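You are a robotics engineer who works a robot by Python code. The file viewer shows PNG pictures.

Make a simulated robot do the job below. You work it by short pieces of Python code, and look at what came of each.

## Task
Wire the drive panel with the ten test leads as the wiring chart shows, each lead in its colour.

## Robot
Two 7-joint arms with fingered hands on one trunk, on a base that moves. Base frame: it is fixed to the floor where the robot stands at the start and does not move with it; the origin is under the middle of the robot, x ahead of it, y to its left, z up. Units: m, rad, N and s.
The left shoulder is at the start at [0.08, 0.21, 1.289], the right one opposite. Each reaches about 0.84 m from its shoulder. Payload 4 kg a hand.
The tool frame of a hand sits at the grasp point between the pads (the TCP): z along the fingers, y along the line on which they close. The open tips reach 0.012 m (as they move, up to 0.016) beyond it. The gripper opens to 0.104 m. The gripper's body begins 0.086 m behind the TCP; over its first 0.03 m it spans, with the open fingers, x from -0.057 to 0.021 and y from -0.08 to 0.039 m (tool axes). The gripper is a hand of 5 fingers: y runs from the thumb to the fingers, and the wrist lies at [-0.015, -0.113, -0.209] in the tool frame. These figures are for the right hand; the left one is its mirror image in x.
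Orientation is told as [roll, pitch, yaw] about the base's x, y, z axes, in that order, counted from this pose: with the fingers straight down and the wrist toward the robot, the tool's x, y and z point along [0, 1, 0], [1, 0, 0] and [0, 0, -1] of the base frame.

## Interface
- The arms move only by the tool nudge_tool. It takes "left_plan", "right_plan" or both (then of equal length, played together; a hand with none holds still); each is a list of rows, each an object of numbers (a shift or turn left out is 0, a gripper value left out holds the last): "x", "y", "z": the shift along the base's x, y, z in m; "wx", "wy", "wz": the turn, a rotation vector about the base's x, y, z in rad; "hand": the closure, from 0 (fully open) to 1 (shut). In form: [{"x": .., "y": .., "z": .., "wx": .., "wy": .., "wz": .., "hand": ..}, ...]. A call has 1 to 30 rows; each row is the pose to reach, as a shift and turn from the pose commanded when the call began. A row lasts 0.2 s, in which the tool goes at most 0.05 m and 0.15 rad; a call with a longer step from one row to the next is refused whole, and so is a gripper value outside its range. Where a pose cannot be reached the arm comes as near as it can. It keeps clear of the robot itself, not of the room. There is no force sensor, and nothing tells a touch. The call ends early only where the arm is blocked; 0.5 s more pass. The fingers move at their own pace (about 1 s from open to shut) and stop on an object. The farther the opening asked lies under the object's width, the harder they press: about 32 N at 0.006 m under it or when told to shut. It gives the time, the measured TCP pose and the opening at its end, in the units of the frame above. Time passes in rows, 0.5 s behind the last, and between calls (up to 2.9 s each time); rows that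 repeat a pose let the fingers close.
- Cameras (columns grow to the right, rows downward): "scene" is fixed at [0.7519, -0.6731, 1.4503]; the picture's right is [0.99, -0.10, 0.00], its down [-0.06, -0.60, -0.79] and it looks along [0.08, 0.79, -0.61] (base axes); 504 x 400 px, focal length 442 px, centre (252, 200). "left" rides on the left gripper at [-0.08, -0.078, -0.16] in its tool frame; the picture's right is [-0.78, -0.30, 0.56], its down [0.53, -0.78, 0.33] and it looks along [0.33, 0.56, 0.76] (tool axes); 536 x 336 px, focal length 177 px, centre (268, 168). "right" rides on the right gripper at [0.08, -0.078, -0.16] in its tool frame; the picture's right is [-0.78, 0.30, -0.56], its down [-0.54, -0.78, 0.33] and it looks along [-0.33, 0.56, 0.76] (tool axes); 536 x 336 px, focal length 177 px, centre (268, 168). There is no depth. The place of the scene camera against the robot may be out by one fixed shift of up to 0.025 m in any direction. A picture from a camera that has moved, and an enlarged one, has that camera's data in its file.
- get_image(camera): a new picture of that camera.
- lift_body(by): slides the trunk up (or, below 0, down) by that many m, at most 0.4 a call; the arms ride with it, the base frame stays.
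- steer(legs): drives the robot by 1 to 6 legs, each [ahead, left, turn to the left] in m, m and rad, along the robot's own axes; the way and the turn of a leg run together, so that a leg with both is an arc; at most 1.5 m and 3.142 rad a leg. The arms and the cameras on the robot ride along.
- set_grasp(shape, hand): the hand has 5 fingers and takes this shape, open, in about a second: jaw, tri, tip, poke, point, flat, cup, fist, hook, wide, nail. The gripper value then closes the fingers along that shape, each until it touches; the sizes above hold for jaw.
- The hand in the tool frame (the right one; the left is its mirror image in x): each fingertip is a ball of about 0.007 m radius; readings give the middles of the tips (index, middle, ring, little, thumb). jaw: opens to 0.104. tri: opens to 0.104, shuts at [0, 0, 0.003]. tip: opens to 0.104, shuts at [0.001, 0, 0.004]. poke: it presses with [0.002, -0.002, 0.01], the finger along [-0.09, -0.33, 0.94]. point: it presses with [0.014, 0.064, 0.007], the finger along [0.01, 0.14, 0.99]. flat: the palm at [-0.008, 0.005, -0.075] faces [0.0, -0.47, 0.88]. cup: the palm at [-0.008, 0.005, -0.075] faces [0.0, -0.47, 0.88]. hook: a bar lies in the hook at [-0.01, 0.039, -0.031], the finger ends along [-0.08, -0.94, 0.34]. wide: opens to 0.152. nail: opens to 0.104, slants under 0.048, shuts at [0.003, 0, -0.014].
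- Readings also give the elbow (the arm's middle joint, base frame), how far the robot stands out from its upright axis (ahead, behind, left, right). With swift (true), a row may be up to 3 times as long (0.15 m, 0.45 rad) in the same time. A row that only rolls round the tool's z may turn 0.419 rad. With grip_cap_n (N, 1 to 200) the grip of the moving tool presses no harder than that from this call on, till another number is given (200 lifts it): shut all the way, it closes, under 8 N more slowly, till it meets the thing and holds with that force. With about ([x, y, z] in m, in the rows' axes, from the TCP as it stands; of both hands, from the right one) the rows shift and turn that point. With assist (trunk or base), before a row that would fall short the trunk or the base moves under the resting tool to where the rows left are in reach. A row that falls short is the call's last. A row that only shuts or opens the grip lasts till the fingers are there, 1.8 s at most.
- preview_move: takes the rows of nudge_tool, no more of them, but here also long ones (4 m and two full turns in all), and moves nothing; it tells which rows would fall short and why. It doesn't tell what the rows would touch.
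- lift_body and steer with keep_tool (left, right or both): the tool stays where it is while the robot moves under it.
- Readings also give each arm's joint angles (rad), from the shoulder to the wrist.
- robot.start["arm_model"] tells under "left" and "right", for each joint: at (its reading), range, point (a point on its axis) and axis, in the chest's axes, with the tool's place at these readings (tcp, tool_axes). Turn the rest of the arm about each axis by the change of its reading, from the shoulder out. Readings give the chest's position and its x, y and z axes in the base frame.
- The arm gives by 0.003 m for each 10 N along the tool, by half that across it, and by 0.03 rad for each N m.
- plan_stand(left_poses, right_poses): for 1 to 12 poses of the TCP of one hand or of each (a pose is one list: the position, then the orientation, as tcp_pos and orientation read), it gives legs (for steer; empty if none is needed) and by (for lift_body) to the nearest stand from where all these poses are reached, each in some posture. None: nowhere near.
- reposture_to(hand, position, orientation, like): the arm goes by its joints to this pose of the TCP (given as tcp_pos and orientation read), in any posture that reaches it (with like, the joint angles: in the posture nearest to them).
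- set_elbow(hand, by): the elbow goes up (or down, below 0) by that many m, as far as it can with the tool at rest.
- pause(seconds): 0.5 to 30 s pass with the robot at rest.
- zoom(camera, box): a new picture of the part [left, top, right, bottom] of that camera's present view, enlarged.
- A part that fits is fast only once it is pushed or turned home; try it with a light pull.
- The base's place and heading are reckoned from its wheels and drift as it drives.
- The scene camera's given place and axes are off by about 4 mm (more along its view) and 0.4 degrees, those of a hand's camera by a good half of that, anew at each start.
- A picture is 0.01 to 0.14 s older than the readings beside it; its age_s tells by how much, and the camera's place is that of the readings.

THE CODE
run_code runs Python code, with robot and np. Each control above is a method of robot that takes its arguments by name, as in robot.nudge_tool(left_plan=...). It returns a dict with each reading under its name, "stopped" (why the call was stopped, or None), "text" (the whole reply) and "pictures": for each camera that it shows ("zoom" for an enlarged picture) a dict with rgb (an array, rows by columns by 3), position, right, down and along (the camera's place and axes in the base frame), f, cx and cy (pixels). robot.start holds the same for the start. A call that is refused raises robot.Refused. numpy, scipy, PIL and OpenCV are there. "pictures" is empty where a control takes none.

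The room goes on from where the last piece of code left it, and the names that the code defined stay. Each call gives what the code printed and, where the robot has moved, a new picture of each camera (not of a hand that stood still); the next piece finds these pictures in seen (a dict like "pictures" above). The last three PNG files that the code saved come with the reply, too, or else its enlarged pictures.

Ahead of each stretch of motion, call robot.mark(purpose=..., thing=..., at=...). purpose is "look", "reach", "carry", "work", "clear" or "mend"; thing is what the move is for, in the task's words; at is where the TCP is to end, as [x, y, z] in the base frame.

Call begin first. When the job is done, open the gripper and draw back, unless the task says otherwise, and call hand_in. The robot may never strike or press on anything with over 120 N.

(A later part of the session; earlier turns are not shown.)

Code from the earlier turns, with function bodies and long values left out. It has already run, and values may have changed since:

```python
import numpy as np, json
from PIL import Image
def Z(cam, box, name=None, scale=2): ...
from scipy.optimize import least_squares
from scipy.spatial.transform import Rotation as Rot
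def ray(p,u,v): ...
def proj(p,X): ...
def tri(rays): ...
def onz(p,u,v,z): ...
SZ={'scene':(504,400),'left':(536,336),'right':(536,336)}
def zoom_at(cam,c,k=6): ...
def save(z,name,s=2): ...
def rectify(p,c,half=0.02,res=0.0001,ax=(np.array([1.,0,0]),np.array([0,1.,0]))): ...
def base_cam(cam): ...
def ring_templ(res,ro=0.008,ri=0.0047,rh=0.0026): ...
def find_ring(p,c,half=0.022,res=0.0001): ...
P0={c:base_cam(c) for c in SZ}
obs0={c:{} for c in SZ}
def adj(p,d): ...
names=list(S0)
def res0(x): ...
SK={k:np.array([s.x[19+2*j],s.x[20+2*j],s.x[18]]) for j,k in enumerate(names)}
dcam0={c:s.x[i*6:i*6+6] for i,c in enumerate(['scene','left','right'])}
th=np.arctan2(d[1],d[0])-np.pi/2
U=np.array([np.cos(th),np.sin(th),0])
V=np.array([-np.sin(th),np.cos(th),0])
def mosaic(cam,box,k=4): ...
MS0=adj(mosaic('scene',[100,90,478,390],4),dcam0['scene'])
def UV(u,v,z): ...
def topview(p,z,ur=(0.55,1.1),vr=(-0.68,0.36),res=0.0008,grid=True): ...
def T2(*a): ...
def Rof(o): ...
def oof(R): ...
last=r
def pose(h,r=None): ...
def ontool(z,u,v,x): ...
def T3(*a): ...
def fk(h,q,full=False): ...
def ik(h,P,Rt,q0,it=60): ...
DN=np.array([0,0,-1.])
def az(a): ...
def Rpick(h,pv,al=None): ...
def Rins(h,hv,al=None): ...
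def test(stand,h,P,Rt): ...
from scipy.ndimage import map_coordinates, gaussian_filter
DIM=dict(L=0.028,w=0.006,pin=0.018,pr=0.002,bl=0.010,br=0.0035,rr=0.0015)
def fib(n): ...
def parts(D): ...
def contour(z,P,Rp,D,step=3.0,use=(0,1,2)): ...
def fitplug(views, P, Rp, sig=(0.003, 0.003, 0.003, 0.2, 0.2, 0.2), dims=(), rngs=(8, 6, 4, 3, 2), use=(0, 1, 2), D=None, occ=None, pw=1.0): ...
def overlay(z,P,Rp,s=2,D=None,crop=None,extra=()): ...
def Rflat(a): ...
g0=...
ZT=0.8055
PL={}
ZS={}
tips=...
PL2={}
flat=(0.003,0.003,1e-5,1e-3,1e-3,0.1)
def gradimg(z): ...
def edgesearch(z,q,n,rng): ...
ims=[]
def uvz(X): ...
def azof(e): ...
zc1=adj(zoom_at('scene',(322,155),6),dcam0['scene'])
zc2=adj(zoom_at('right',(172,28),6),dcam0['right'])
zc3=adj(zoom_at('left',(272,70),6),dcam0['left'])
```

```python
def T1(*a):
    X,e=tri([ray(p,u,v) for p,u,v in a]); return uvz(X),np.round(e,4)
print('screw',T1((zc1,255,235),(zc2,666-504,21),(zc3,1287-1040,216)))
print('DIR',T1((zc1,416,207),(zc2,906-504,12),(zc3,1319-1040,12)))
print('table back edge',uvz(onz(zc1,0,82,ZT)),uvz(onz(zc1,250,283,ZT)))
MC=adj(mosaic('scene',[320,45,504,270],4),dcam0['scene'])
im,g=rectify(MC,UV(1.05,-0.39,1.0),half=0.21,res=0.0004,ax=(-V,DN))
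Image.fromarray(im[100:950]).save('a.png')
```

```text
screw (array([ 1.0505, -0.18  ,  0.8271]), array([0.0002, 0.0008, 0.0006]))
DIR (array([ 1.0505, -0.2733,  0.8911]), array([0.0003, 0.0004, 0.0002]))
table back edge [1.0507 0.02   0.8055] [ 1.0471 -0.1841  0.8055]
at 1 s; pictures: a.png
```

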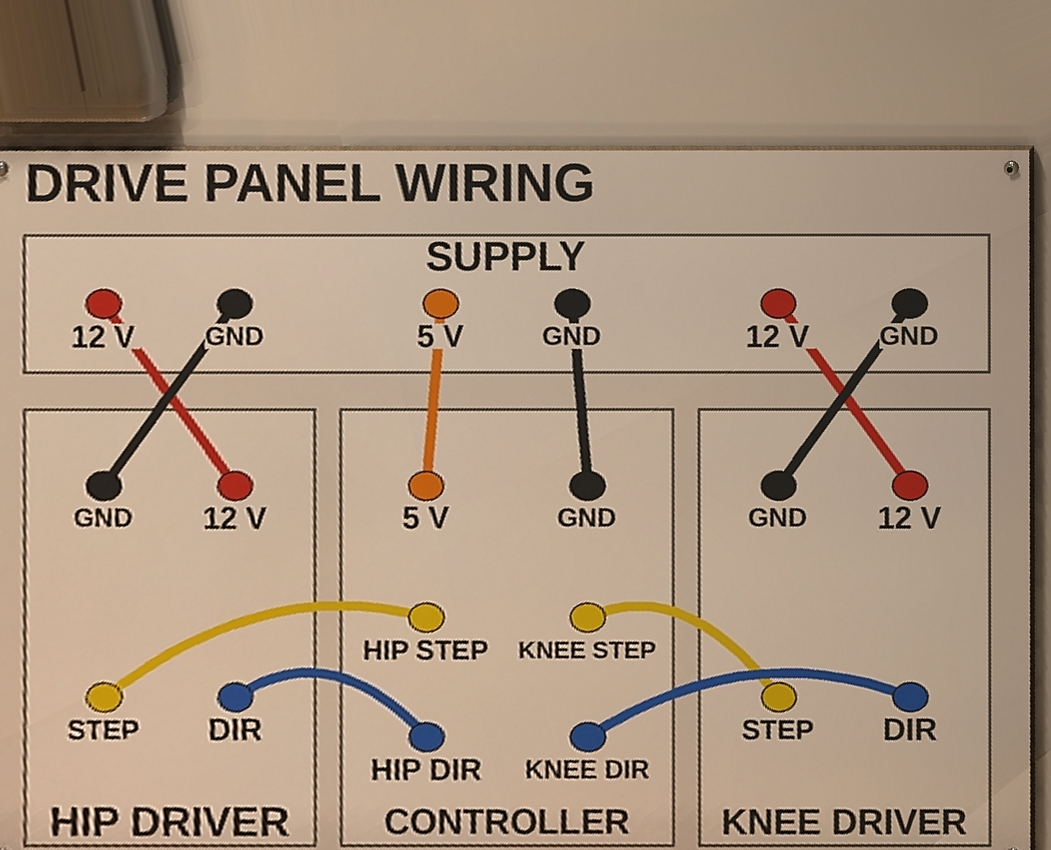

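```python
def GP(k): P,Rp=PL[k]; return P-Rp[:,0]*0.016
cases=[]
for k,da in dict(r2l=-8,b2l=0,y2l=10,y1l=-25,b1n=0,r1n=0).items(): cases.append((k,'right',GP(k),Rpick('right',az(azof(PL[k][1][:,0])+da))))
for k in ['bk1n','bk2n','bk3n','orn','r1n','b1n']: cases.append((k,'left',GP(k),Rpick('left',PL[k][1][:,0])))
for k,a in [('SGc',0),('S12c',-80),('CKS',-30),('KD',0),('CG',-70),('SGb',-70),('S5',-60),('SGa',-20),('H12',0),('CHS',0),('CHD',0)]: cases.append((k,'right',SK[k]+[0,0,0.02],Rins('right',az(a))))
for k,a in [('KG',-20),('K12',0),('KS',-10),('CKD',0),('CG',-30),('SGb',-30),('C5',-30),('HG',0),('S12a',-30),('HS',0),('HD',0)]: cases.append((k,'left',SK[k]+[0,0,0.02],Rins('left',az(a))))
cases.append(('hold','left',UV(0.85,-0.2,1.09),Rins('left',az(0))))
cases.append(('take','right',UV(0.88,-0.2,0.90),Rins('right',az(0))))
cases.append(('hold','right',UV(0.85,-0.3,1.09),Rins('right',az(0))))
cases.append(('take','left',UV(0.88,-0.3,0.90),Rins('left',az(0))))
out=[]
for u in (0.24,0.28,0.32):
  for v in (-0.34,-0.29,-0.24):
    for zc in (1.12,1.2,1.28):
        ms=[]
        for n,h,P,Rt in cases:
            q,e,m,el=test((u,v,0,zc),h,P,Rt); ms.append(m-10*e)
        i=np.argsort(ms)[:3]; out.append((ms[i[0]],u,v,zc,[(cases[j][0],cases[j][1][0],round(ms[j],2)) for j in i]))
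for o in sorted(out,reverse=True)[:10]: print(o)
```

```text
(np.float64(-0.26925139492500466), 0.32, -0.24, 1.2, [('bk1n', 'l', np.float64(-0.27)), ('bk2n', 'l', np.float64(-0.23)), ('bk3n', 'l', np.float64(0.05))])
(np.float64(-0.41811067326212153), 0.32, -0.24, 1.12, [('bk1n', 'l', np.float64(-0.42)), ('bk2n', 'l', np.float64(-0.25)), ('bk3n', 'l', np.float64(0.03))])
(np.float64(-0.8825957738902263), 0.28, -0.24, 1.12, [('bk1n', 'l', np.float64(-0.88)), ('bk2n', 'l', np.float64(-0.65)), ('bk3n', 'l', np.float64(-0.03))])
(np.float64(-1.0662317020006382), 0.32, -0.29, 1.12, [('bk1n', 'l', np.float64(-1.07)), ('bk2n', 'l', np.float64(-0.72)), ('bk3n', 'l', np.float64(-0.06))])
(np.float64(-2.018557354628425), 0.28, -0.24, 1.2, [('bk1n', 'l', np.float64(-2.02)), ('bk2n', 'l', np.float64(-1.62)), ('bk3n', 'l', np.float64(0.01))])
(np.float64(-2.0803720698397585), 0.32, -0.29, 1.2, [('bk1n', 'l', np.float64(-2.08)), ('bk2n', 'l', np.float64(-1.33)), ('bk3n', 'l', np.float64(-0.01))])
(np.float64(-2.2212469595939752), 0.32, -0.24, 1.28, [('bk1n', 'l', np.float64(-2.22)), ('bk2n', 'l', np.float64(-1.8)), ('orn', 'l', np.float64(0.08))])
(np.float64(-2.37851476096555), 0.28, -0.29, 1.12, [('bk1n', 'l', np.float64(-2.38)), ('bk2n', 'l', np.float64(-1.88)), ('bk3n', 'l', np.float64(-0.21))])
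(np.float64(-2.4366661507666594), 0.24, -0.24, 1.12, [('bk1n', 'l', np.float64(-2.44)), ('bk2n', 'l', np.float64(-2.16)), ('bk3n', 'l', np.float64(-0.24))])
(np.float64(-2.599331883125822), 0.32, -0.34, 1.12, [('bk1n', 'l', np.float64(-2.6)), ('bk2n', 'l', np.float64(-1.93)), ('bk3n', 'l', np.float64(-0.24))])
at 1 s; pictures: none, as the robot has not moved
```

```python
cases=[c for c in cases if c[0] not in ('bk1n','bk2n','bk3n')]
for k in ['bk1f','bk2f','bk3f']: cases.append((k,'left',GP(k),Rpick('left',PL[k][1][:,0])))
out=[]
for u in (0.26,0.29,0.32):
  for v in (-0.32,-0.28,-0.24):
    for zc in (1.14,1.2,1.26):
        ms=[]
        for n,h,P,Rt in cases:
            q,e,m,el=test((u,v,0,zc),h,P,Rt); ms.append(m-10*e)
        i=np.argsort(ms)[:5]; out.append((round(float(ms[i[0]]),2),u,v,zc,[(cases[j][0],cases[j][1][0],round(float(ms[j]),2)) for j in i]))
for o in sorted(out,reverse=True)[:10]: print(o)
print(robot.plan_stand(right_poses=[list(GP('r2l'))+list(oof(Rpick('right',az(82))))],left_poses=[list(GP('bk1f'))+list(oof(Rpick('left',az(0))))])['text'])
```

```text
(0.07, 0.32, -0.24, 1.26, [('orn', 'l', 0.07), ('r1n', 'l', 0.2), ('b1n', 'l', 0.24), ('KD', 'r', 0.33), ('r2l', 'r', 0.37)])
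(0.07, 0.32, -0.24, 1.2, [('orn', 'l', 0.07), ('r1n', 'l', 0.21), ('KD', 'r', 0.24), ('b1n', 'l', 0.24), ('CHD', 'r', 0.4)])
(0.05, 0.32, -0.24, 1.14, [('orn', 'l', 0.05), ('KD', 'r', 0.13), ('r1n', 'l', 0.21), ('CHD', 'r', 0.24), ('b1n', 'l', 0.25)])
(0.04, 0.32, -0.28, 1.26, [('orn', 'l', 0.04), ('r1n', 'r', 0.14), ('r1n', 'l', 0.16), ('b1n', 'l', 0.2), ('r2l', 'r', 0.2)])
(0.03, 0.32, -0.28, 1.2, [('orn', 'l', 0.03), ('r1n', 'l', 0.17), ('b1n', 'l', 0.22), ('KD', 'r', 0.38), ('CHD', 'r', 0.39)])
(0.03, 0.29, -0.24, 1.2, [('orn', 'l', 0.03), ('r1n', 'l', 0.17), ('b1n', 'l', 0.21), ('KD', 'r', 0.3), ('r2l', 'r', 0.38)])
(0.01, 0.32, -0.28, 1.14, [('orn', 'l', 0.01), ('r1n', 'l', 0.17), ('b1n', 'l', 0.22), ('KD', 'r', 0.23), ('CHD', 'r', 0.23)])
(0.01, 0.29, -0.24, 1.14, [('orn', 'l', 0.01), ('r1n', 'l', 0.17), ('b1n', 'l', 0.21), ('KD', 'r', 0.22), ('y1l', 'r', 0.31)])
(-0.01, 0.32, -0.32, 1.2, [('orn', 'l', -0.01), ('r1n', 'l', 0.13), ('b1n', 'l', 0.19), ('r1n', 'r', 0.25), ('r2l', 'r', 0.39)])
(-0.02, 0.29, -0.28, 1.2, [('orn', 'l', -0.02), ('r1n', 'l', 0.14), ('b1n', 'l', 0.18), ('r1n', 'r', 0.21), ('r2l', 'r', 0.22)])
legs: [[0.45, 0.15, 0.0]]
by: -0.1
at 1 s; pictures: scene
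```

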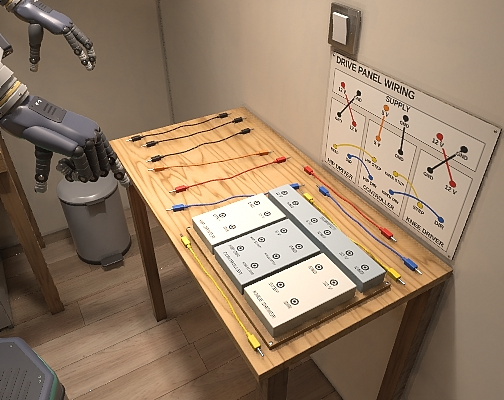

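```python
tg=UV(0.30,-0.26,0)[:2]-np.array(last['robot x, y, heading'][:2]); dth=th-last['robot x, y, heading'][2]
c,s_=np.cos(dth/2+0.003),np.sin(dth/2+0.003); k=(dth/2)/np.sin(dth/2)
leg=[float(k*(c*tg[0]+s_*tg[1])),float(k*(-s_*tg[0]+c*tg[1])),float(dth)]
print(leg)
robot.mark(purpose='reach',thing='black test lead',at=[float(x) for x in GP('bk3f')])
r=robot.steer(legs=[leg]); print(r['text']); last=r
print(uvz(np.array(r['chest position'])))
```

```text
[0.3498656178779502, -0.19170394698163015, 0.4170696666527375]
t: 4.0
left_tcp_pos: [0.6491, 0.3406, 1.084]
left_orientation: [0.0, 0.002, 0.42]
left_gripper_width: 0.1038
left_shape: jaw
left_fingertips: [[-0.007, 0.0579, 0.0028], [0.0104, 0.059, 0.0047], [0.0275, 0.0607, 0.0002], [0.0432, 0.0569, -0.0193], [-0.0003, -0.0585, 0.0024]]
left_joint angles: [0.487, 0.552, -0.082, 2.093, 0.312, -2.014, -0.178]
left_elbow: [0.4443, 0.2218, 1.0234]
right_tcp_pos: [0.9524, -0.019, 1.0747]
right_orientation: [-0.001, 0.004, 0.42]
right_gripper_width: 0.1034
right_shape: tip
right_fingertips: [[0.0015, 0.0582, 0.0019], [-0.009, -0.0026, -0.047], [-0.0244, -0.0076, -0.0546], [-0.0366, -0.0089, -0.0613], [0.0, -0.0597, 0.0015]]
right_joint angles: [0.124, 0.766, -0.344, 1.66, 0.113, -1.749, 0.264]
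right_elbow: [0.718, -0.2261, 1.058]
trunk travel left (down, up): [-0.664, 0.176]
robot x, y, heading: [0.3703, -0.1157, 0.422]
stands out: [0.637, 0.27, 0.365, 0.297]
chest position: [0.3749, -0.1141, 1.2882]
chest axes: [[0.9131, 0.4076, -0.0032], [-0.4076, 0.9131, -0.0002], [0.0029, 0.0015, 1.0]]
[ 0.2958 -0.2571  1.2882]
at 4 s; pictures: scene, right, left
```

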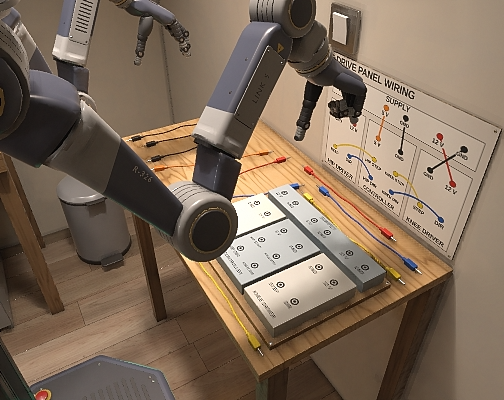

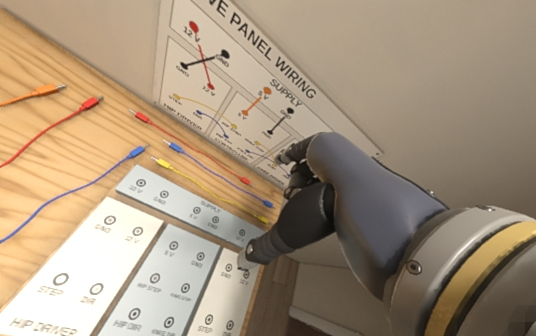

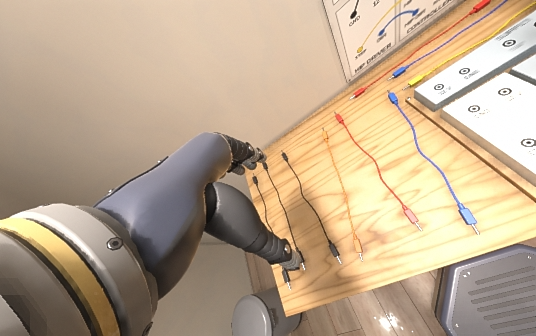

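```python
def ring_templ(res,ro=0.0075,ri=0.0046,rh=0.0024):
    n=int(round((ro+0.0015)/res)); g=np.arange(-n,n+1)*res; A,B=np.meshgrid(g,g); r=np.hypot(A,B)
    s=lambda x:1/(1+np.exp(-x/0.00015))
    T=1-(s(ro-r)*s(r-ri))-s(rh-r)
    return T.astype(np.float32),(r<ro+0.0015).astype(np.float32),n
SKM={k:v.copy() for k,v in SK.items()}; PLM={k:(v[0].copy(),v[1].copy()) for k,v in PL.items()}
CM=np.mean(list(SKM.values()),0)
SCM=adj(P0['scene'],dcam0['scene'])
def camR(p):
    Rc=np.stack([p['right'],p['down'],p['along']],1); u_,_,vt=np.linalg.svd(Rc); return u_@vt
def withpose(p,pos,Rc):
    q={k:v for k,v in p.items() if k!='_g'}; q['position']=pos; q['right'],q['down'],q['along']=Rc.T; return q
def mount(p,d):
    Rc=camR(p); return withpose(p,np.array(p['position'])+Rc@d[:3],Rc@Rot.from_rotvec(d[3:]).as_matrix())
CAL=dict(sim=np.zeros(5),left=np.zeros(6),right=np.zeros(6))
for c in ('left','right'):
    Rc=camR(P0[c]); CAL[c]=np.r_[Rc.T@dcam0[c][:3],Rc.T@dcam0[c][3:]]
def M2W(X,sim=None):
    sim=CAL['sim'] if sim is None else sim
    return CM+sim[:3]+(1+sim[4])*(np.asarray(X)-CM)@Rot.from_euler('z',sim[3]).as_matrix().T
def cal(cam,p):
    if cam=='scene': return withpose(p,M2W(SCM['position']),Rot.from_euler('z',CAL['sim'][3]).as_matrix()@camR(SCM))
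    return mount(p,CAL[cam])
VIEWS=[]; USED=set()
def sight(cam,half=0.014,keys=None,k=5,thr=0.72,store=True):
    p=base_cam(cam); pc=cal(cam,p); W,H=SZ[cam]; ob={}; zs=[]
    for n in (keys or names):
        if n in USED: continue
        X=M2W(SKM[n]); d=X-pc['position']
        if d@pc['along']<0.03 or -d[2]/np.linalg.norm(d)<0.22: continue
        uv=proj(pc,X)
        if not (8<uv[0]<W-8 and 8<uv[1]<H-8): continue
        box=X+half*np.array([[1,1,0],[1,-1,0],[-1,1,0],[-1,-1,0]]); z=None
        for q in zs:
            b=proj(q,box)
            if (b>0).all() and (b[:,0]<W).all() and (b[:,1]<H).all(): z=q
        if z is None: z=cal(cam,zoom_at(cam,uv,k)); zs.append(z)
        Xf,sc,im=find_ring(z,X,half=half)
        if sc>thr: ob[n]=(proj(pc,Xf),sc,Xf-X)
    v=dict(cam=cam,p={a:b for a,b in p.items() if a!='rgb'},ob=ob)
    if store and len(ob)>=2 and cam!='scene': VIEWS.append(v)
    if ob: print(cam,len(ob),'mean off mm',np.round(1000*np.mean([o[2] for o in ob.values()],0)[:2],2),'score',round(np.mean([o[1] for o in ob.values()]),2))
    return v
v1=sight('right',half=0.025,k=4); v2=sight('left',half=0.025,k=4)
print({k:(np.round(o[2]*1000,1),round(o[1],2)) for k,o in v1['ob'].items()})
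print({k:(np.round(o[2]*1000,1),round(o[1],2)) for k,o in v2['ob'].items()})
r=robot.lift_body(by=-0.08); last=r
r=robot.set_grasp(shape='tip',hand='left'); last=r; print(r['text'])
v1=sight('right',half=0.025,k=4); v2=sight('left',half=0.025,k=4)
```

```text
right 19 mean off mm [-1.7  -0.97] score 0.95
left 6 mean off mm [-1.32 -2.32] score 0.95
{'S12a': (array([-2.5, -0.7,  0. ]), 0.97), 'SGa': (array([-2.3, -0.6,  0. ]), 0.97), 'S5': (array([-2. , -0.5,  0. ]), 0.96), 'SGb': (array([-1.8, -0.6,  0. ]), 0.96), 'S12c': (array([-1.3, -0.6,  0. ]), 0.96), 'HG': (array([-2.3, -1. ,  0. ]), 0.96), 'H12': (array([-2.1, -0.9,  0. ]), 0.98), 'HS': (array([-2.1, -1.3,  0. ]), 0.75), 'HD': (array([-1.9, -1.3,  0. ]), 0.93), 'C5': (array([-1.8, -0.9,  0. ]), 0.98), 'CG': (array([-1.6, -0.9,  0. ]), 0.97), 'CHS': (array([-1.7, -1.1,  0. ]), 0.98), 'CKS': (array([-1.5, -1.1,  0. ]), 0.97), 'CHD': (array([-1.6, -1.3,  0. ]), 0.97), 'CKD': (array([-1.4, -1.3,  0. ]), 0.96), 'KG': (array([-1.3, -0.9,  0. ]), 0.96), 'K12': (array([-1.1, -0.9,  0. ]), 0.86), 'KS': (array([-1.1, -1.2,  0. ]), 0.96), 'KD': (array([-0.9, -1.3,  0. ]), 0.95)}
{'S12a': (array([-1.4, -2.1,  0. ]), 0.97), 'SGa': (array([-1.2, -2.1,  0. ]), 0.97), 'S5': (array([-0.9, -2.2,  0. ]), 0.97), 'HG': (array([-1.5, -2.4,  0. ]), 0.96), 'H12': (array([-1.3, -2.4,  0. ]), 0.96), 'HS': (array([-1.6, -2.7,  0. ]), 0.87)}
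t: 6.4
left_tcp_pos: [0.6483, 0.3383, 1.0048]
left_orientation: [-0.001, 0.002, 0.42]
left_gripper_width: 0.0982
left_shape: tip
left_fingertips: [[-0.0001, 0.0587, 0.0012], [0.0089, -0.0043, -0.0452], [0.0269, -0.0072, -0.0499], [0.0357, -0.01, -0.0552], [-0.0003, -0.0585, 0.0024]]
left_joint angles: [0.489, 0.55, -0.082, 2.094, 0.312, -2.012, -0.178]
left_elbow: [0.4451, 0.2175, 0.9435]
right_tcp_pos: [0.9503, -0.0184, 0.9963]
right_orientation: [-0.001, 0.002, 0.42]
right_gripper_width: 0.1034
right_shape: tip
right_fingertips: [[0.0015, 0.0582, 0.0019], [-0.009, -0.0026, -0.047], [-0.0244, -0.0076, -0.0546], [-0.0366, -0.0089, -0.0613], [0.0, -0.0597, 0.0015]]
right_joint angles: [0.122, 0.766, -0.34, 1.66, 0.112, -1.751, 0.262]
right_elbow: [0.7197, -0.2248, 0.9814]
trunk travel left (down, up): [-0.584, 0.256]
robot x, y, heading: [0.3704, -0.1157, 0.422]
stands out: [0.636, 0.27, 0.365, 0.296]
chest position: [0.3732, -0.1141, 1.2092]
chest axes: [[0.9131, 0.4077, -0.0025], [-0.4077, 0.9131, -0.0004], [0.0022, 0.0014, 1.0]]
right 14 mean off mm [-0.75 -0.3 ] score 0.96
left 3 mean off mm [-1.23 -0.87] score 0.96
at 6 s; pictures: scene, right, left, 149_zoom.png, 151_zoom.png, 152_zoom.png
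```

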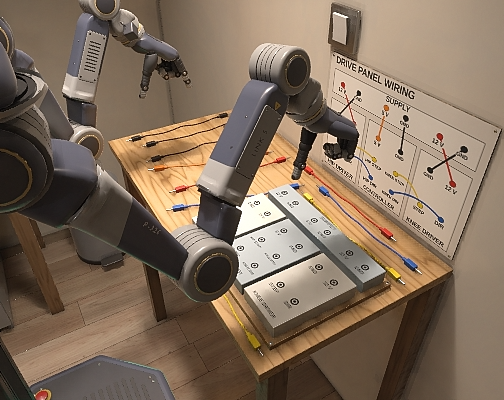

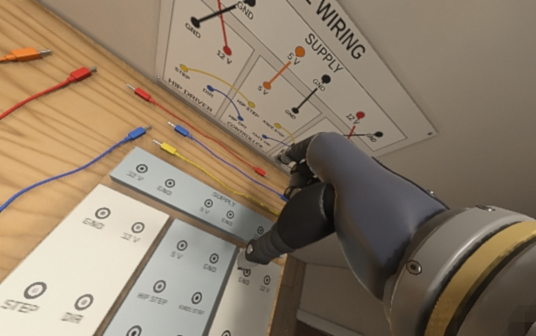

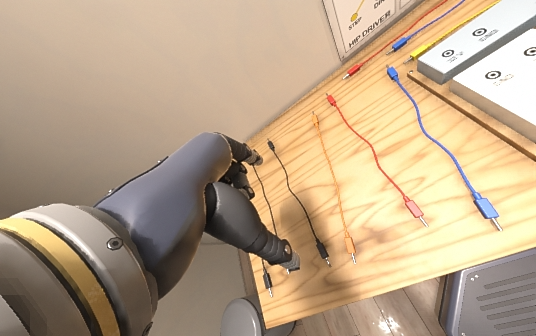

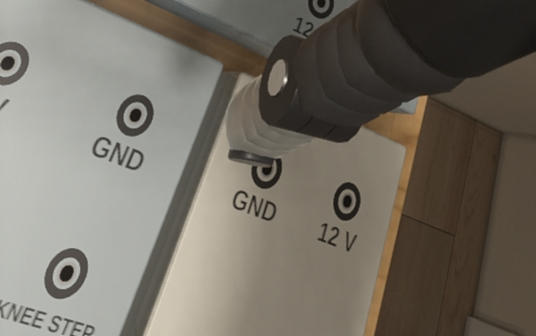

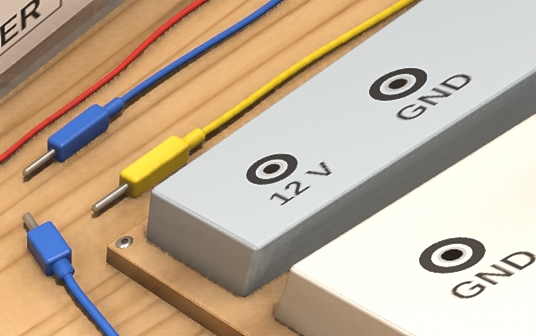

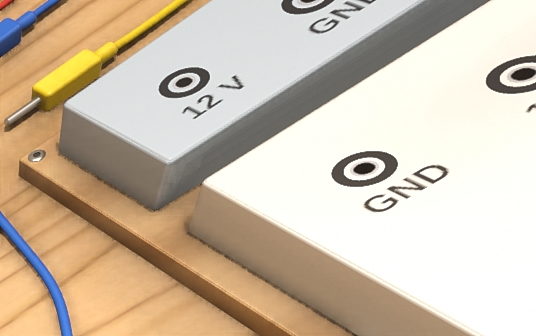

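```python
V0=[dict(cam=c,p={a:b for a,b in P0[c].items() if a!='rgb'},ob={k:(uv,0.9,None) for k,uv in obs0[c].items()},old=True) for c in ('left','right')]
def BA(verbose=True):
    vs=V0+VIEWS[-40:]; n=len(vs)
    pre=[]
    for v in vs:
        ks=[k for k in v['ob'] if v['ob'][k][1]>0.85]
        pre.append((np.array([SKM[k] for k in ks]).reshape(-1,3),np.array([v['ob'][k][0] for k in ks]).reshape(-1,2),camR(v['p']),np.array(v['p']['position'])))
    def f(x,det=False):
        sim=x[:5]; m={'left':x[5:11],'right':x[11:17]}; dr=x[17:20]
        r=[sim/[0.02,0.02,0.02,0.02,0.03],x[5:17]/([0.0018]*3+[0.003]*3+[0.0018]*3+[0.003]*3),dr/[0.004,0.004,0.006]]; ee=[]
        for i,v in enumerate(vs):
            d=x[20+6*i:26+6*i]; X,uv,Rc,pos=pre[i]; r.append(d/([0.0005]*3+[0.0012]*3))
            if not len(X): ee.append(0);continue
            mm=m[v['cam']]; pos=pos+Rc@mm[:3]; Rc=Rc@Rot.from_rotvec(mm[3:]).as_matrix()
            tc=pos+Rc[:,2]*0.19; Rd=Rot.from_rotvec(d[3:]).as_matrix(); pos=tc+Rd@(pos-tc)+d[:3]; Rc=Rd@Rc
            s2=sim+np.array([dr[0],dr[1],0,dr[2],0]) if v.get('old') else sim
            Y=(M2W(X,s2)-pos)@Rc; e=(Y[:,:2]/Y[:,2:]*v['p']['f']+[v['p']['cx'],v['p']['cy']]-uv).ravel()
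            sg=0.04+0.02/Y[:,2].repeat(2); r.append(e/sg); ee.append(np.sqrt((e**2).mean()))
        return ee if det else np.concatenate(r)
    x0=np.r_[CAL['sim'],CAL['left'],CAL['right'],np.zeros(3+6*n)]
    s=least_squares(f,x0,x_scale=0.001,loss='soft_l1',f_scale=2.0)
    CAL['sim'],CAL['left'],CAL['right']=s.x[:5],s.x[5:11],s.x[11:17]
    for i,v in enumerate(vs): v['d']=s.x[20+6*i:26+6*i]
    if verbose:
        sd=np.sqrt(np.diag(np.linalg.inv(s.jac.T@s.jac)))
        for n_,a,b in (('sim',0,5),('left',5,11),('right',11,17)): print(n_,np.round(1000*s.x[a:b],2),'+-',np.round(1000*sd[a:b],2))
        print('px',np.round(f(s.x,True),2)[-8:]); print('view noise rms',np.round(1000*np.sqrt((s.x[20:].reshape(-1,6)**2).mean(0)),2))
BA()
def SKW(k): return M2W(SKM[k])
def PLW(k): return M2W(PLM[k][0]),Rot.from_euler('z',CAL['sim'][3]).as_matrix()@PLM[k][1]
def look(cam,X,k=6):
    p=cal(cam,CAMS[cam]); return cal(cam,zoom_at(cam,proj(p,X),k))
CAMS={}
def refresh(cams=('scene','left','right')):
    for c in cams: CAMS[c]=base_cam(c)
refresh()
ims=[]
for k in ['bk3f','r1f','b1n','r1n']:
    P,Rp=PLW(k); zl1=look('left',P); zs1=look('scene',P)
    P2,R2,_,e=fitplug([zl1],P,Rp,sig=flat,rngs=(8,6,4,3,2))
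    P3,R3,_,e3=fitplug([zl1,cal('scene',ZS[k])],P2,R2,sig=(0.003,0.003,0.003,1e-3,1e-3,0.1),rngs=(6,4,3,2))
    print(k,uvz(P),uvz(P2),round(e,2),uvz(P3),round(e3,2)); ims.append(overlay(zl1,P3,R3,s=1.5,crop=320))
Image.fromarray(np.hstack(ims)).save('a.png')
```

```text
sim [-0.72 -1.48 -1.68  4.19  4.17] +- [1.66 1.68 2.35 2.35 5.21]
left [-0.75  0.12 -0.28  3.31  0.2  -3.62] +- [1.44 1.45 1.34 1.66 1.43 2.03]
right [ 0.28  0.54  0.73 -2.09 -2.16  0.3 ] +- [1.48 1.39 1.42 1.61 1.27 1.85]
px [0.01 0.01 0.04 0.02 0.05 0.04]
view noise rms [0.3  0.21 0.28 0.62 0.52 0.53]
bk3f [0.9808 0.0844 0.8097] [0.9816 0.088  0.8097] 0.35 [0.9832 0.0888 0.807 ] 0.37
r1f [ 0.9846 -0.1022  0.8097] [ 0.9852 -0.0994  0.8097] 0.33 [ 0.9863 -0.0997  0.808 ] 0.37
b1n [ 0.6435 -0.1519  0.8097] [ 0.6436 -0.1518  0.8097] 0.39 [ 0.6437 -0.1517  0.8099] 0.44
r1n [ 0.6759 -0.0876  0.8097] [ 0.6763 -0.0864  0.8097] 0.49 [ 0.6764 -0.0862  0.8085] 0.46
at 6 s; pictures: a.png
```

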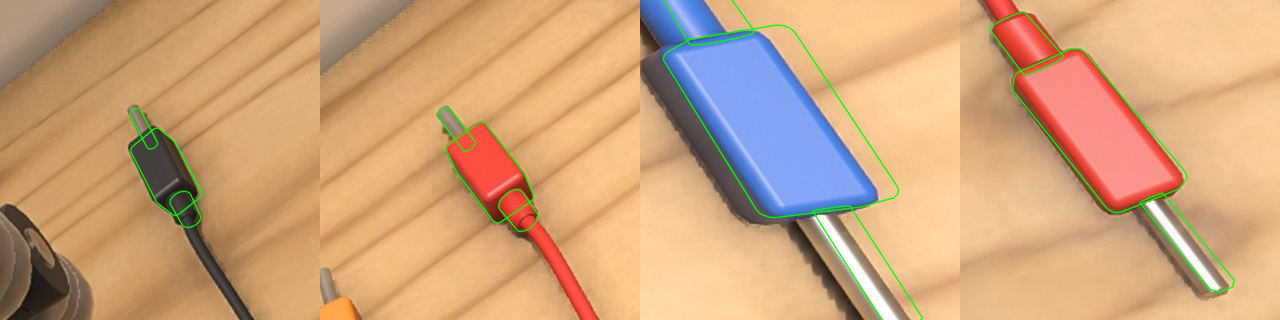

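```python
def coarse(z,P,Rp,rng=30,use=(0,1,2),occ=None):
    c,_=contour(z,P,Rp,DIM,use=use); c=[a for a in c if not (occ and occ(z,a[4]))]
    q=np.array([a[4] for a in c]); n=np.array([a[5] for a in c])
    G=gradimg(z); Gs=np.stack([gaussian_filter(G[...,i],0.8) for i in range(G.shape[-1])],-1)
    gy,gx=np.gradient(Gs,axis=(0,1)); H,W=G.shape[:2]
    sh=np.arange(-rng,rng+1); A,B=np.meshgrid(sh,sh); sc=np.zeros(A.shape)
    for qi,ni in zip(q,n):
        x=np.clip(np.round(qi[0]-0.5+A).astype(int),0,W-1); y=np.clip(np.round(qi[1]-0.5+B).astype(int),0,H-1)
        sc+=np.minimum(np.linalg.norm(gx[y,x]*ni[0]+gy[y,x]*ni[1],axis=-1),10)
    j,i=np.unravel_index(sc.argmax(),sc.shape)
    return np.array([sh[i],sh[j]]),sc.max()/len(q)
def fitflat(z,P,Rp,rng=30):
    d,sc=coarse(z,P,Rp,rng); uv=proj(z,P)+d; P=onz(z,uv[0],uv[1],P[2])
    P,Rp,_,e=fitplug([z],P,Rp,sig=flat,rngs=(5,4,3,2)); return P,Rp,e,sc
PO={}
for cam,ks in (('left',['bk3f','bk3n','bk2f','orf','orn','r1f','r1n','b1n','b1f','r2l','b2l']),('right',['r1f','b1f','r2l','r2r','b2l','y2l'])):
    ims=[]
    for k in ks:
        P,Rp=PLW(k); z=look(cam,P); P2,R2,e,sc=fitflat(z,P,Rp)
        PO[(cam,k)]=proj(cal(cam,CAMS[cam]),P2-R2[:,0]*0.0125)
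        print(cam,k,np.round(1000*(uvz(P2)-uvz(P)),1),round(azof(R2[:,0])-azof(Rp[:,0]),1),round(e,2),round(sc,1)); ims.append(overlay(z,P2,R2,s=1,crop=220))
    while len(ims)%6: ims.append(ims[0]*0)
    Image.fromarray(np.vstack([np.hstack(ims[i:i+6]) for i in range(0,len(ims),6)])).save(cam+'.png')
```

```text
left bk3f [1.1 3.6 0. ] -0.6 0.36 7.9
left bk3n [-0.3  2.7  0. ] 2.4 0.3 5.7
left bk2f [16.8  2.4  0. ] 0.1 0.29 4.2
left orf [0.8 3.1 0. ] 1.2 0.3 9.2
left orn [0.  2.2 0. ] 0.7 0.5 8.2
left r1f [0.6 2.8 0. ] 1.1 0.32 9.4
left r1n [0.4 1.6 0. ] 0.9 0.54 7.9
left b1n [0.5 2.2 0. ] -1.3 0.37 6.7
left b1f [0.8 2.6 0. ] 0.5 0.35 9.3
left r2l [0.4 2.6 0. ] 0.2 0.38 9.9
left b2l [0.3 2.4 0. ] -0.1 0.36 9.5
right r1f [0.8 0.7 0. ] 0.3 0.44 9.2
right b1f [1.1 0.8 0. ] 0.3 0.35 9.5
right r2l [0.8 0.8 0. ] -0.0 0.38 9.1
right r2r [0.7 1.2 0. ] 0.3 0.41 9.9
right b2l [0.6 0.9 0. ] 0.3 0.44 9.3
right y2l [1.  0.6 0. ] -0.8 0.35 9.0
at 6 s; pictures: left.png, right.png
```

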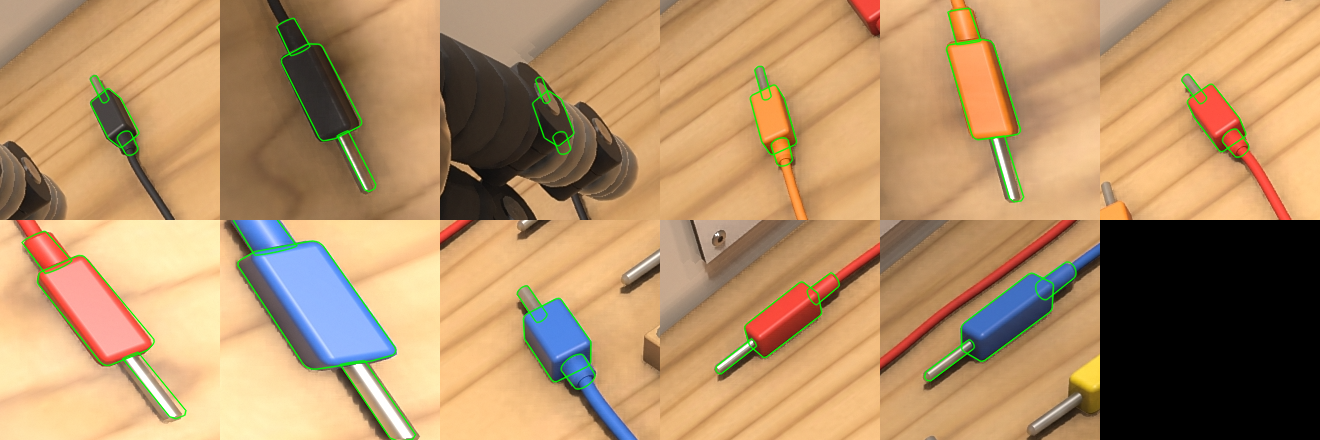

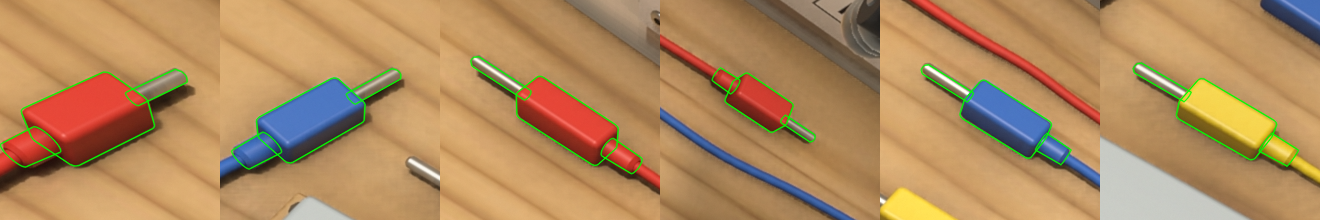

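```python
PO.pop(('left','bk2f'))
for (cam,k),uv in PO.items():
    v=[w for w in VIEWS if w['cam']==cam][-1]; v.setdefault('pl',{})[k]=uv
SCM0=dict(SCM); PUV={k:proj(SCM0,P-Rp[:,0]*0.0125) for k,(P,Rp) in PLM.items()}; PLM0=dict(PLM)
CAL['sc']=np.zeros(7)
SKA=np.array([SKM[k] for k in names]); SUV=np.array([obs0['scene'][k] for k in names])
def BA(verbose=True,nmax=30):
    vs=V0+[v for i,v in enumerate(VIEWS) if 'pl' in v or i>=len(VIEWS)-nmax or i<4]; n=len(vs)
    pre=[]
    for v in vs:
        ks=[k for k in v['ob'] if v['ob'][k][1]>0.85]; pk=list(v.get('pl',{}))
        pre.append((np.array([SKM[k] for k in ks]).reshape(-1,3),np.array([v['ob'][k][0] for k in ks]+[v['pl'][k] for k in pk]).reshape(-1,2),camR(v['p']),np.array(v['p']['position']),pk))
    def f(x,det=False):
        sim=x[:5]; m={'left':x[5:11],'right':x[11:17]}; dr=x[17:20]; sc=adj(SCM0,x[20:26])
        r=[sim/[0.02,0.02,0.02,0.02,0.03],x[5:17]/([0.0018]*3+[0.003]*3+[0.0018]*3+[0.003]*3),dr/[0.004,0.004,0.006],x[20:27]/0.01,((proj(sc,SKA)-SUV)/0.04).ravel()]; ee=[]
        PP={k:onz(sc,uv[0],uv[1],ZT+0.006+x[26]) for k,uv in PUV.items()}
        for i,v in enumerate(vs):
            d=x[27+6*i:33+6*i]; X,uv,Rc,pos,pk=pre[i]; r.append(d/([0.0005]*3+[0.0012]*3)); ns=len(X)
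            if pk: X=np.vstack([X,[PP[k] for k in pk]])
            if not len(X): ee.append(0);continue
            mm=m[v['cam']]; pos=pos+Rc@mm[:3]; Rc=Rc@Rot.from_rotvec(mm[3:]).as_matrix()
            tc=pos+Rc[:,2]*0.19; Rd=Rot.from_rotvec(d[3:]).as_matrix(); pos=tc+Rd@(pos-tc)+d[:3]; Rc=Rd@Rc
            s2=sim+np.array([dr[0],dr[1],0,dr[2],0]) if v.get('old') else sim
            Y=(M2W(X,s2)-pos)@Rc; e=(Y[:,:2]/Y[:,2:]*v['p']['f']+[v['p']['cx'],v['p']['cy']]-uv).ravel()
            sg=0.04+0.02/Y[:,2].repeat(2); sg[2*ns:]*=2.5; r.append(e/sg); ee.append(np.sqrt((e**2).mean()))
        return ee if det else np.concatenate(r)
    x0=np.r_[CAL['sim'],CAL['left'],CAL['right'],np.zeros(3),CAL['sc'],np.concatenate([v.get('d',np.zeros(6)) for v in vs])]
    s=least_squares(f,x0,x_scale=0.001,loss='soft_l1',f_scale=2.0,max_nfev=15)
    CAL['sim'],CAL['left'],CAL['right'],CAL['sc']=s.x[:5],s.x[5:11],s.x[11:17],s.x[20:27]
    global SCM
    SCM=adj(SCM0,CAL['sc'][:6])
    for k,uv in PUV.items():
        Rp=PLM0[k][1]; PLM[k]=(onz(SCM,uv[0],uv[1],ZT+0.006+CAL['sc'][6])+Rp[:,0]*0.0125,Rp)
    for i,v in enumerate(vs): v['d']=s.x[27+6*i:33+6*i]
    if verbose:
        sd=np.sqrt(np.diag(np.linalg.inv(s.jac.T@s.jac)))
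        for n_,a,b in (('sim',0,5),('left',5,11),('right',11,17),('sc',20,27)): print(n_,np.round(1000*s.x[a:b],2),'+-',np.round(1000*sd[a:b],2))
        print('px',np.round(f(s.x,True),2)[-8:]); print('view noise rms',np.round(1000*np.sqrt((s.x[27:].reshape(-1,6)**2).mean(0)),2))
        print('panel z',SKW('C5')[2].round(4),'plug axis z',PLW('r1f')[0][2].round(4))
BA()
print(uvz(PLW('bk3f')[0]))
```

```text
sim [-1.31 -1.05 -0.15  4.5   1.01] +- [1.62 1.65 2.25 2.37 5.08]
left [-0.33 -0.15  0.02  3.76  1.04 -4.3 ] +- [1.39 1.44 1.32 1.61 1.32 1.98]
right [ 0.09  0.39  0.17 -2.2  -2.17 -0.  ] +- [1.48 1.37 1.37 1.58 1.25 1.86]
sc [ 0.16 -0.15 -0.22  0.3   0.1   0.14 -1.15] +- [0.3  0.17 0.32 0.34 0.36 0.21 0.13]
px [0.01 0.01 0.04 0.02 0.07 0.11]
view noise rms [0.33 0.22 0.4  0.56 0.61 0.7 ]
panel z 0.8464 plug axis z 0.8102
[0.9807 0.0855 0.8102]
at 6 s; pictures: none, as the robot has not moved
```

```python
from scipy.interpolate import PchipInterpolator, CubicSpline
from scipy.spatial.transform import RotationSpline, Slerp
CMD={h:list(pose(h))+[0.0] for h in ('left','right')}
LOG=[]
def path(h,wps,dense=400):
    Ps=[CMD[h][0]]+[np.asarray(w[0]) for w in wps]; Rs=[CMD[h][1]]+[w[1] for w in wps]
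    Hs=[CMD[h][2]]
    for w in wps: Hs.append(w[2] if len(w)>2 and w[2] is not None else Hs[-1])
    d=[max(np.linalg.norm(Ps[i+1]-Ps[i])/0.05,Rot.from_matrix(Rs[i+1]@Rs[i].T).magnitude()/0.15,0.3) for i in range(len(wps))]
    t=np.r_[0,np.cumsum(d)]; s=np.linspace(0,t[-1],dense)
    Puv=np.array([[p@U,p@V,p[2]] for p in Ps]); Pd=PchipInterpolator(t,Puv)(s)@np.array([U,V,[0,0,1]])
    Rd=Slerp(t,Rot.from_matrix(np.array(Rs)))(s); Hd=np.interp(s,t,Hs)
    return Pd,Rd,Hd
def cost(Pd,Rd,vmax,wmax):
    return np.maximum(np.linalg.norm(np.diff(Pd,axis=0),axis=1)/vmax,(Rd[1:]*Rd[:-1].inv()).magnitude()/wmax)
def plan(left=None,right=None,vmax=0.045,wmax=0.14,n=None,ease=0.25,hold=0):
    ps={h:path(h,w) for h,w in (('left',left),('right',right)) if w}
    cs={h:np.r_[0,np.cumsum(cost(p[0],p[1],vmax,wmax)+1e-6)] for h,p in ps.items()}
    tot=max(c[-1] for c in cs.values())
    ne=min(max(ease*tot,1.0),4.0) if ease else 0
    N=n or int(np.ceil(tot+ne)); ne=min(ne,N/2)
    tt=np.linspace(0,N,2001); vel=np.ones_like(tt)
    if ne: vel=np.minimum(np.minimum(tt,N-tt)/ne,1); vel=0.5-0.5*np.cos(np.pi*vel)
    ss=np.r_[0,np.cumsum(vel[1:]+vel[:-1])]; ss/=ss[-1]; fr=np.interp(np.arange(1,N+1),tt,ss)
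    out={}
    for h,(Pd,Rd,Hd) in ps.items():
        idx=np.interp(fr*cs[h][-1],cs[h],np.arange(len(Pd))); idx=np.r_[idx,[idx[-1]]*hold]; ii=np.arange(len(Pd))
        P=np.stack([np.interp(idx,ii,Pd[:,j]) for j in range(3)],1); Rr=Slerp(ii,Rd)(idx); Hh=np.interp(idx,ii,Hd)
        out[h]=[(P[i],Rr[i].as_matrix(),float(Hh[i])) for i in range(len(idx))]
    return out
def rows(h,seq):
    P0_,R0_,_=CMD[h]; o=[]; pw=np.zeros(3)
    for P,Rm,g in seq:
        w=Rot.from_matrix(Rm@R0_.T).as_rotvec(); a=np.linalg.norm(w)
        if a>2:
            w2=w*(1-2*np.pi/a)
            if np.linalg.norm(w2-pw)<np.linalg.norm(w-pw): w=w2
        pw=w; d=P-P0_
        o.append(dict(x=float(d[0]),y=float(d[1]),z=float(d[2]),wx=float(w[0]),wy=float(w[1]),wz=float(w[2]),hand=float(np.clip(g,0,1))))
    return o
def preview(pl):
    N=len(next(iter(pl.values()))); idx=np.unique(np.round(np.linspace(0,N-1,min(N,30))).astype(int))
    r=robot.preview_move(**{h+'_plan':rows(h,[s[i] for i in idx]) for h,s in pl.items()}); print(N,'rows;',r['text']); return r
def status(hs=('left','right')):
    for h in hs:
        P,Rm=pose(h); print(h,'uvz',uvz(P),'err mm',np.round(1000*(uvz(P)-uvz(CMD[h][0])),1),'mrad',np.round(1000*Rot.from_matrix(Rm@CMD[h][1].T).as_rotvec(),0),'w',last[h+'_gripper_width'],'q',np.round(last[h+'_joint angles'],2),'elb',uvz(np.array(last[h+'_elbow'])).round(2))
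    print('t',last['t'],'chest z',last['chest position'][2],'stopped',last['stopped'])
def run(pl,quiet=False,**kw):
    global last
    N=len(next(iter(pl.values())))
    for a in range(0,N,30):
        r=robot.nudge_tool(**{h+'_plan':rows(h,s[a:a+30]) for h,s in pl.items()},**kw); last=r
        for h,s in pl.items(): CMD[h]=list(s[a:a+30][-1])
        LOG.append(({h:list(CMD[h]) for h in CMD},{k:v for k,v in r.items() if k!='pictures'}))
        bad=r['stopped'] or any(np.linalg.norm(pose(h)[0]-CMD[h][0])>0.008 for h in pl)
        if bad: print('!!',r['text']); break
    if not quiet or bad: status(list(pl))
    return not bad
def simjoints(h,seq,q0=None):
    q=np.array(q0 if q0 is not None else last[h+'_joint angles']); Rc=np.array(last['chest axes']).T; c=np.array(last['chest position']); o=[]
    for P,Rm,_ in seq:
        q,e,m,el=ik(h,Rc.T@(P-c),Rc.T@Rm,q,it=14); o.append(np.r_[q,e,m])
    return np.array(o)
TIPC={'left':np.array([-0.001,0,0.003]),'right':np.array([0.001,0,0.003])}
GD=0.016
def pickpose(h,P,Rp,dyaw=0,dz=0.0012,al=None):
    pv=az(azof(Rp[:,0])+dyaw); Rm=Rpick(h,pv,al); c=P-Rp[:,0]*GD+[0,0,dz]
    return c-Rm@TIPC[h],Rm
def mark(purpose,thing,at): robot.mark(purpose=purpose,thing=thing,at=[float(x) for x in at])
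UP=np.array([0,0,1.])
Pg,Rg=pickpose('left',*PLW('bk3f'))
READY_R=(UV(0.74,-0.38,0.93),Rins('right',az(0)),0.68)
pl=plan(left=[(Pg+UP*0.035,Rg,0.70)],right=[READY_R])
preview(pl)
print(simjoints('left',pl['left']).round(2)[::2]); print(simjoints('right',pl['right']).round(2)[::2])
```

```text
16 rows; every row is in reach
left fingertips at the last pose, as now bent (base frame): [[0.818, 0.521, 0.847], [0.816, 0.45, 0.879], [0.802, 0.439, 0.873], [0.794, 0.432, 0.871], [0.873, 0.418, 0.847]]
right fingertips at the last pose, as now bent (base frame): [[0.807, 0.007, 0.929], [0.802, -0.062, 0.966], [0.807, -0.065, 0.984], [0.809, -0.066, 0.997], [0.856, -0.1, 0.929]]
[[ 0.52  0.55 -0.13  2.08  0.32 -1.99 -0.15  0.    0.02]
 [ 0.55  0.48 -0.2   2.05  0.25 -1.82  0.01  0.    0.19]
 [ 0.49  0.41 -0.22  1.97  0.09 -1.6   0.26  0.    0.41]
 [ 0.4   0.37 -0.2   1.86 -0.08 -1.41  0.56  0.    0.59]
 [ 0.3   0.38 -0.17  1.71 -0.28 -1.29  0.91  0.    0.72]
 [ 0.17  0.43 -0.11  1.5  -0.47 -1.21  1.29  0.    0.79]
 [ 0.05  0.54 -0.    1.25 -0.65 -1.18  1.67  0.    0.83]
 [-0.05  0.64  0.12  1.03 -0.8  -1.15  1.92  0.    0.86]]
[[ 0.13  0.77 -0.36  1.65  0.12 -1.74  0.26  0.    0.27]
 [ 0.2   0.69 -0.44  1.75  0.15 -1.66  0.13  0.    0.34]
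 [ 0.3   0.55 -0.54  1.89  0.18 -1.54 -0.1   0.    0.47]
 [ 0.41  0.41 -0.62  2.    0.22 -1.41 -0.39  0.    0.57]
 [ 0.53  0.25 -0.67  2.07  0.32 -1.29 -0.77  0.    0.49]
 [ 0.61  0.09 -0.65  2.12  0.47 -1.23 -1.22  0.    0.45]
 [ 0.64 -0.04 -0.56  2.13  0.65 -1.26 -1.68  0.    0.43]
 [ 0.59 -0.09 -0.45  2.13  0.76 -1.32 -1.95  0.    0.43]]
at 6 s; pictures: scene
```

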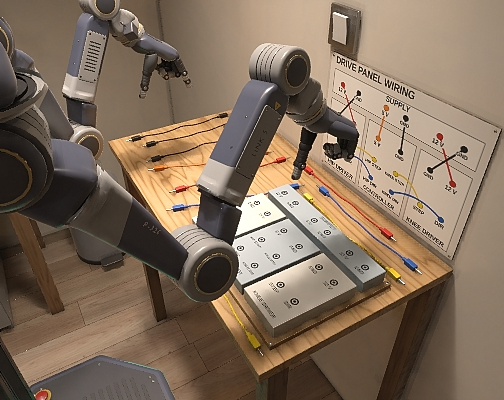

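```python
mark('reach','black test lead',Pg)
run(pl)
print(last['left_fingertips'],last['right_fingertips'])
refresh()
sight('right'); sight('left')
zl1=look('left',Pg,4); zs1=look('scene',Pg,6)
P,Rp=PLW('bk3f')
def tipsW(h,w=None):
    P,Rm=pose(h); return [P+Rm@np.array(last[h+'_fingertips'][i]) for i in (0,4)]
Image.fromarray(overlay(zl1,P,Rp,extra=tipsW('left'))).save('a.png'); Image.fromarray(overlay(zs1,P,Rp,extra=tipsW('left'))).save('b.png')
```

```text
left uvz [0.9618 0.0855 0.849 ] err mm [-0.4  1.2  0.8] mrad [-0.  3. -5.] w 0.0311 q [ 0.02  0.64 -0.    1.04 -0.74 -1.18  1.95] elb [ 0.53 -0.04  0.96]
right uvz [ 0.7387 -0.3798  0.9304] err mm [-1.3  0.2  0.4] mrad [-0.  1.  0.] w 0.0315 q [ 0.58 -0.1  -0.43  2.15  0.77 -1.33 -1.97] elb [ 0.33 -0.45  0.91]
t 10.8 chest z 1.2092 stopped None
[[-0.0002, 0.0233, 0.0042], [0.0087, -0.0038, -0.0479], [0.0252, -0.0073, -0.055], [0.0364, -0.0082, -0.0613], [-0.0001, -0.0232, 0.0026]] [[-0.0001, 0.0242, 0.004], [-0.0088, -0.0039, -0.0467], [-0.0252, -0.0068, -0.0553], [-0.0358, -0.0081, -0.062], [0.0003, -0.0241, 0.0031]]
right 5 mean off mm [-4.34 -4.62] score 0.86
at 11 s; pictures: scene, right, left, a.png, b.png
```

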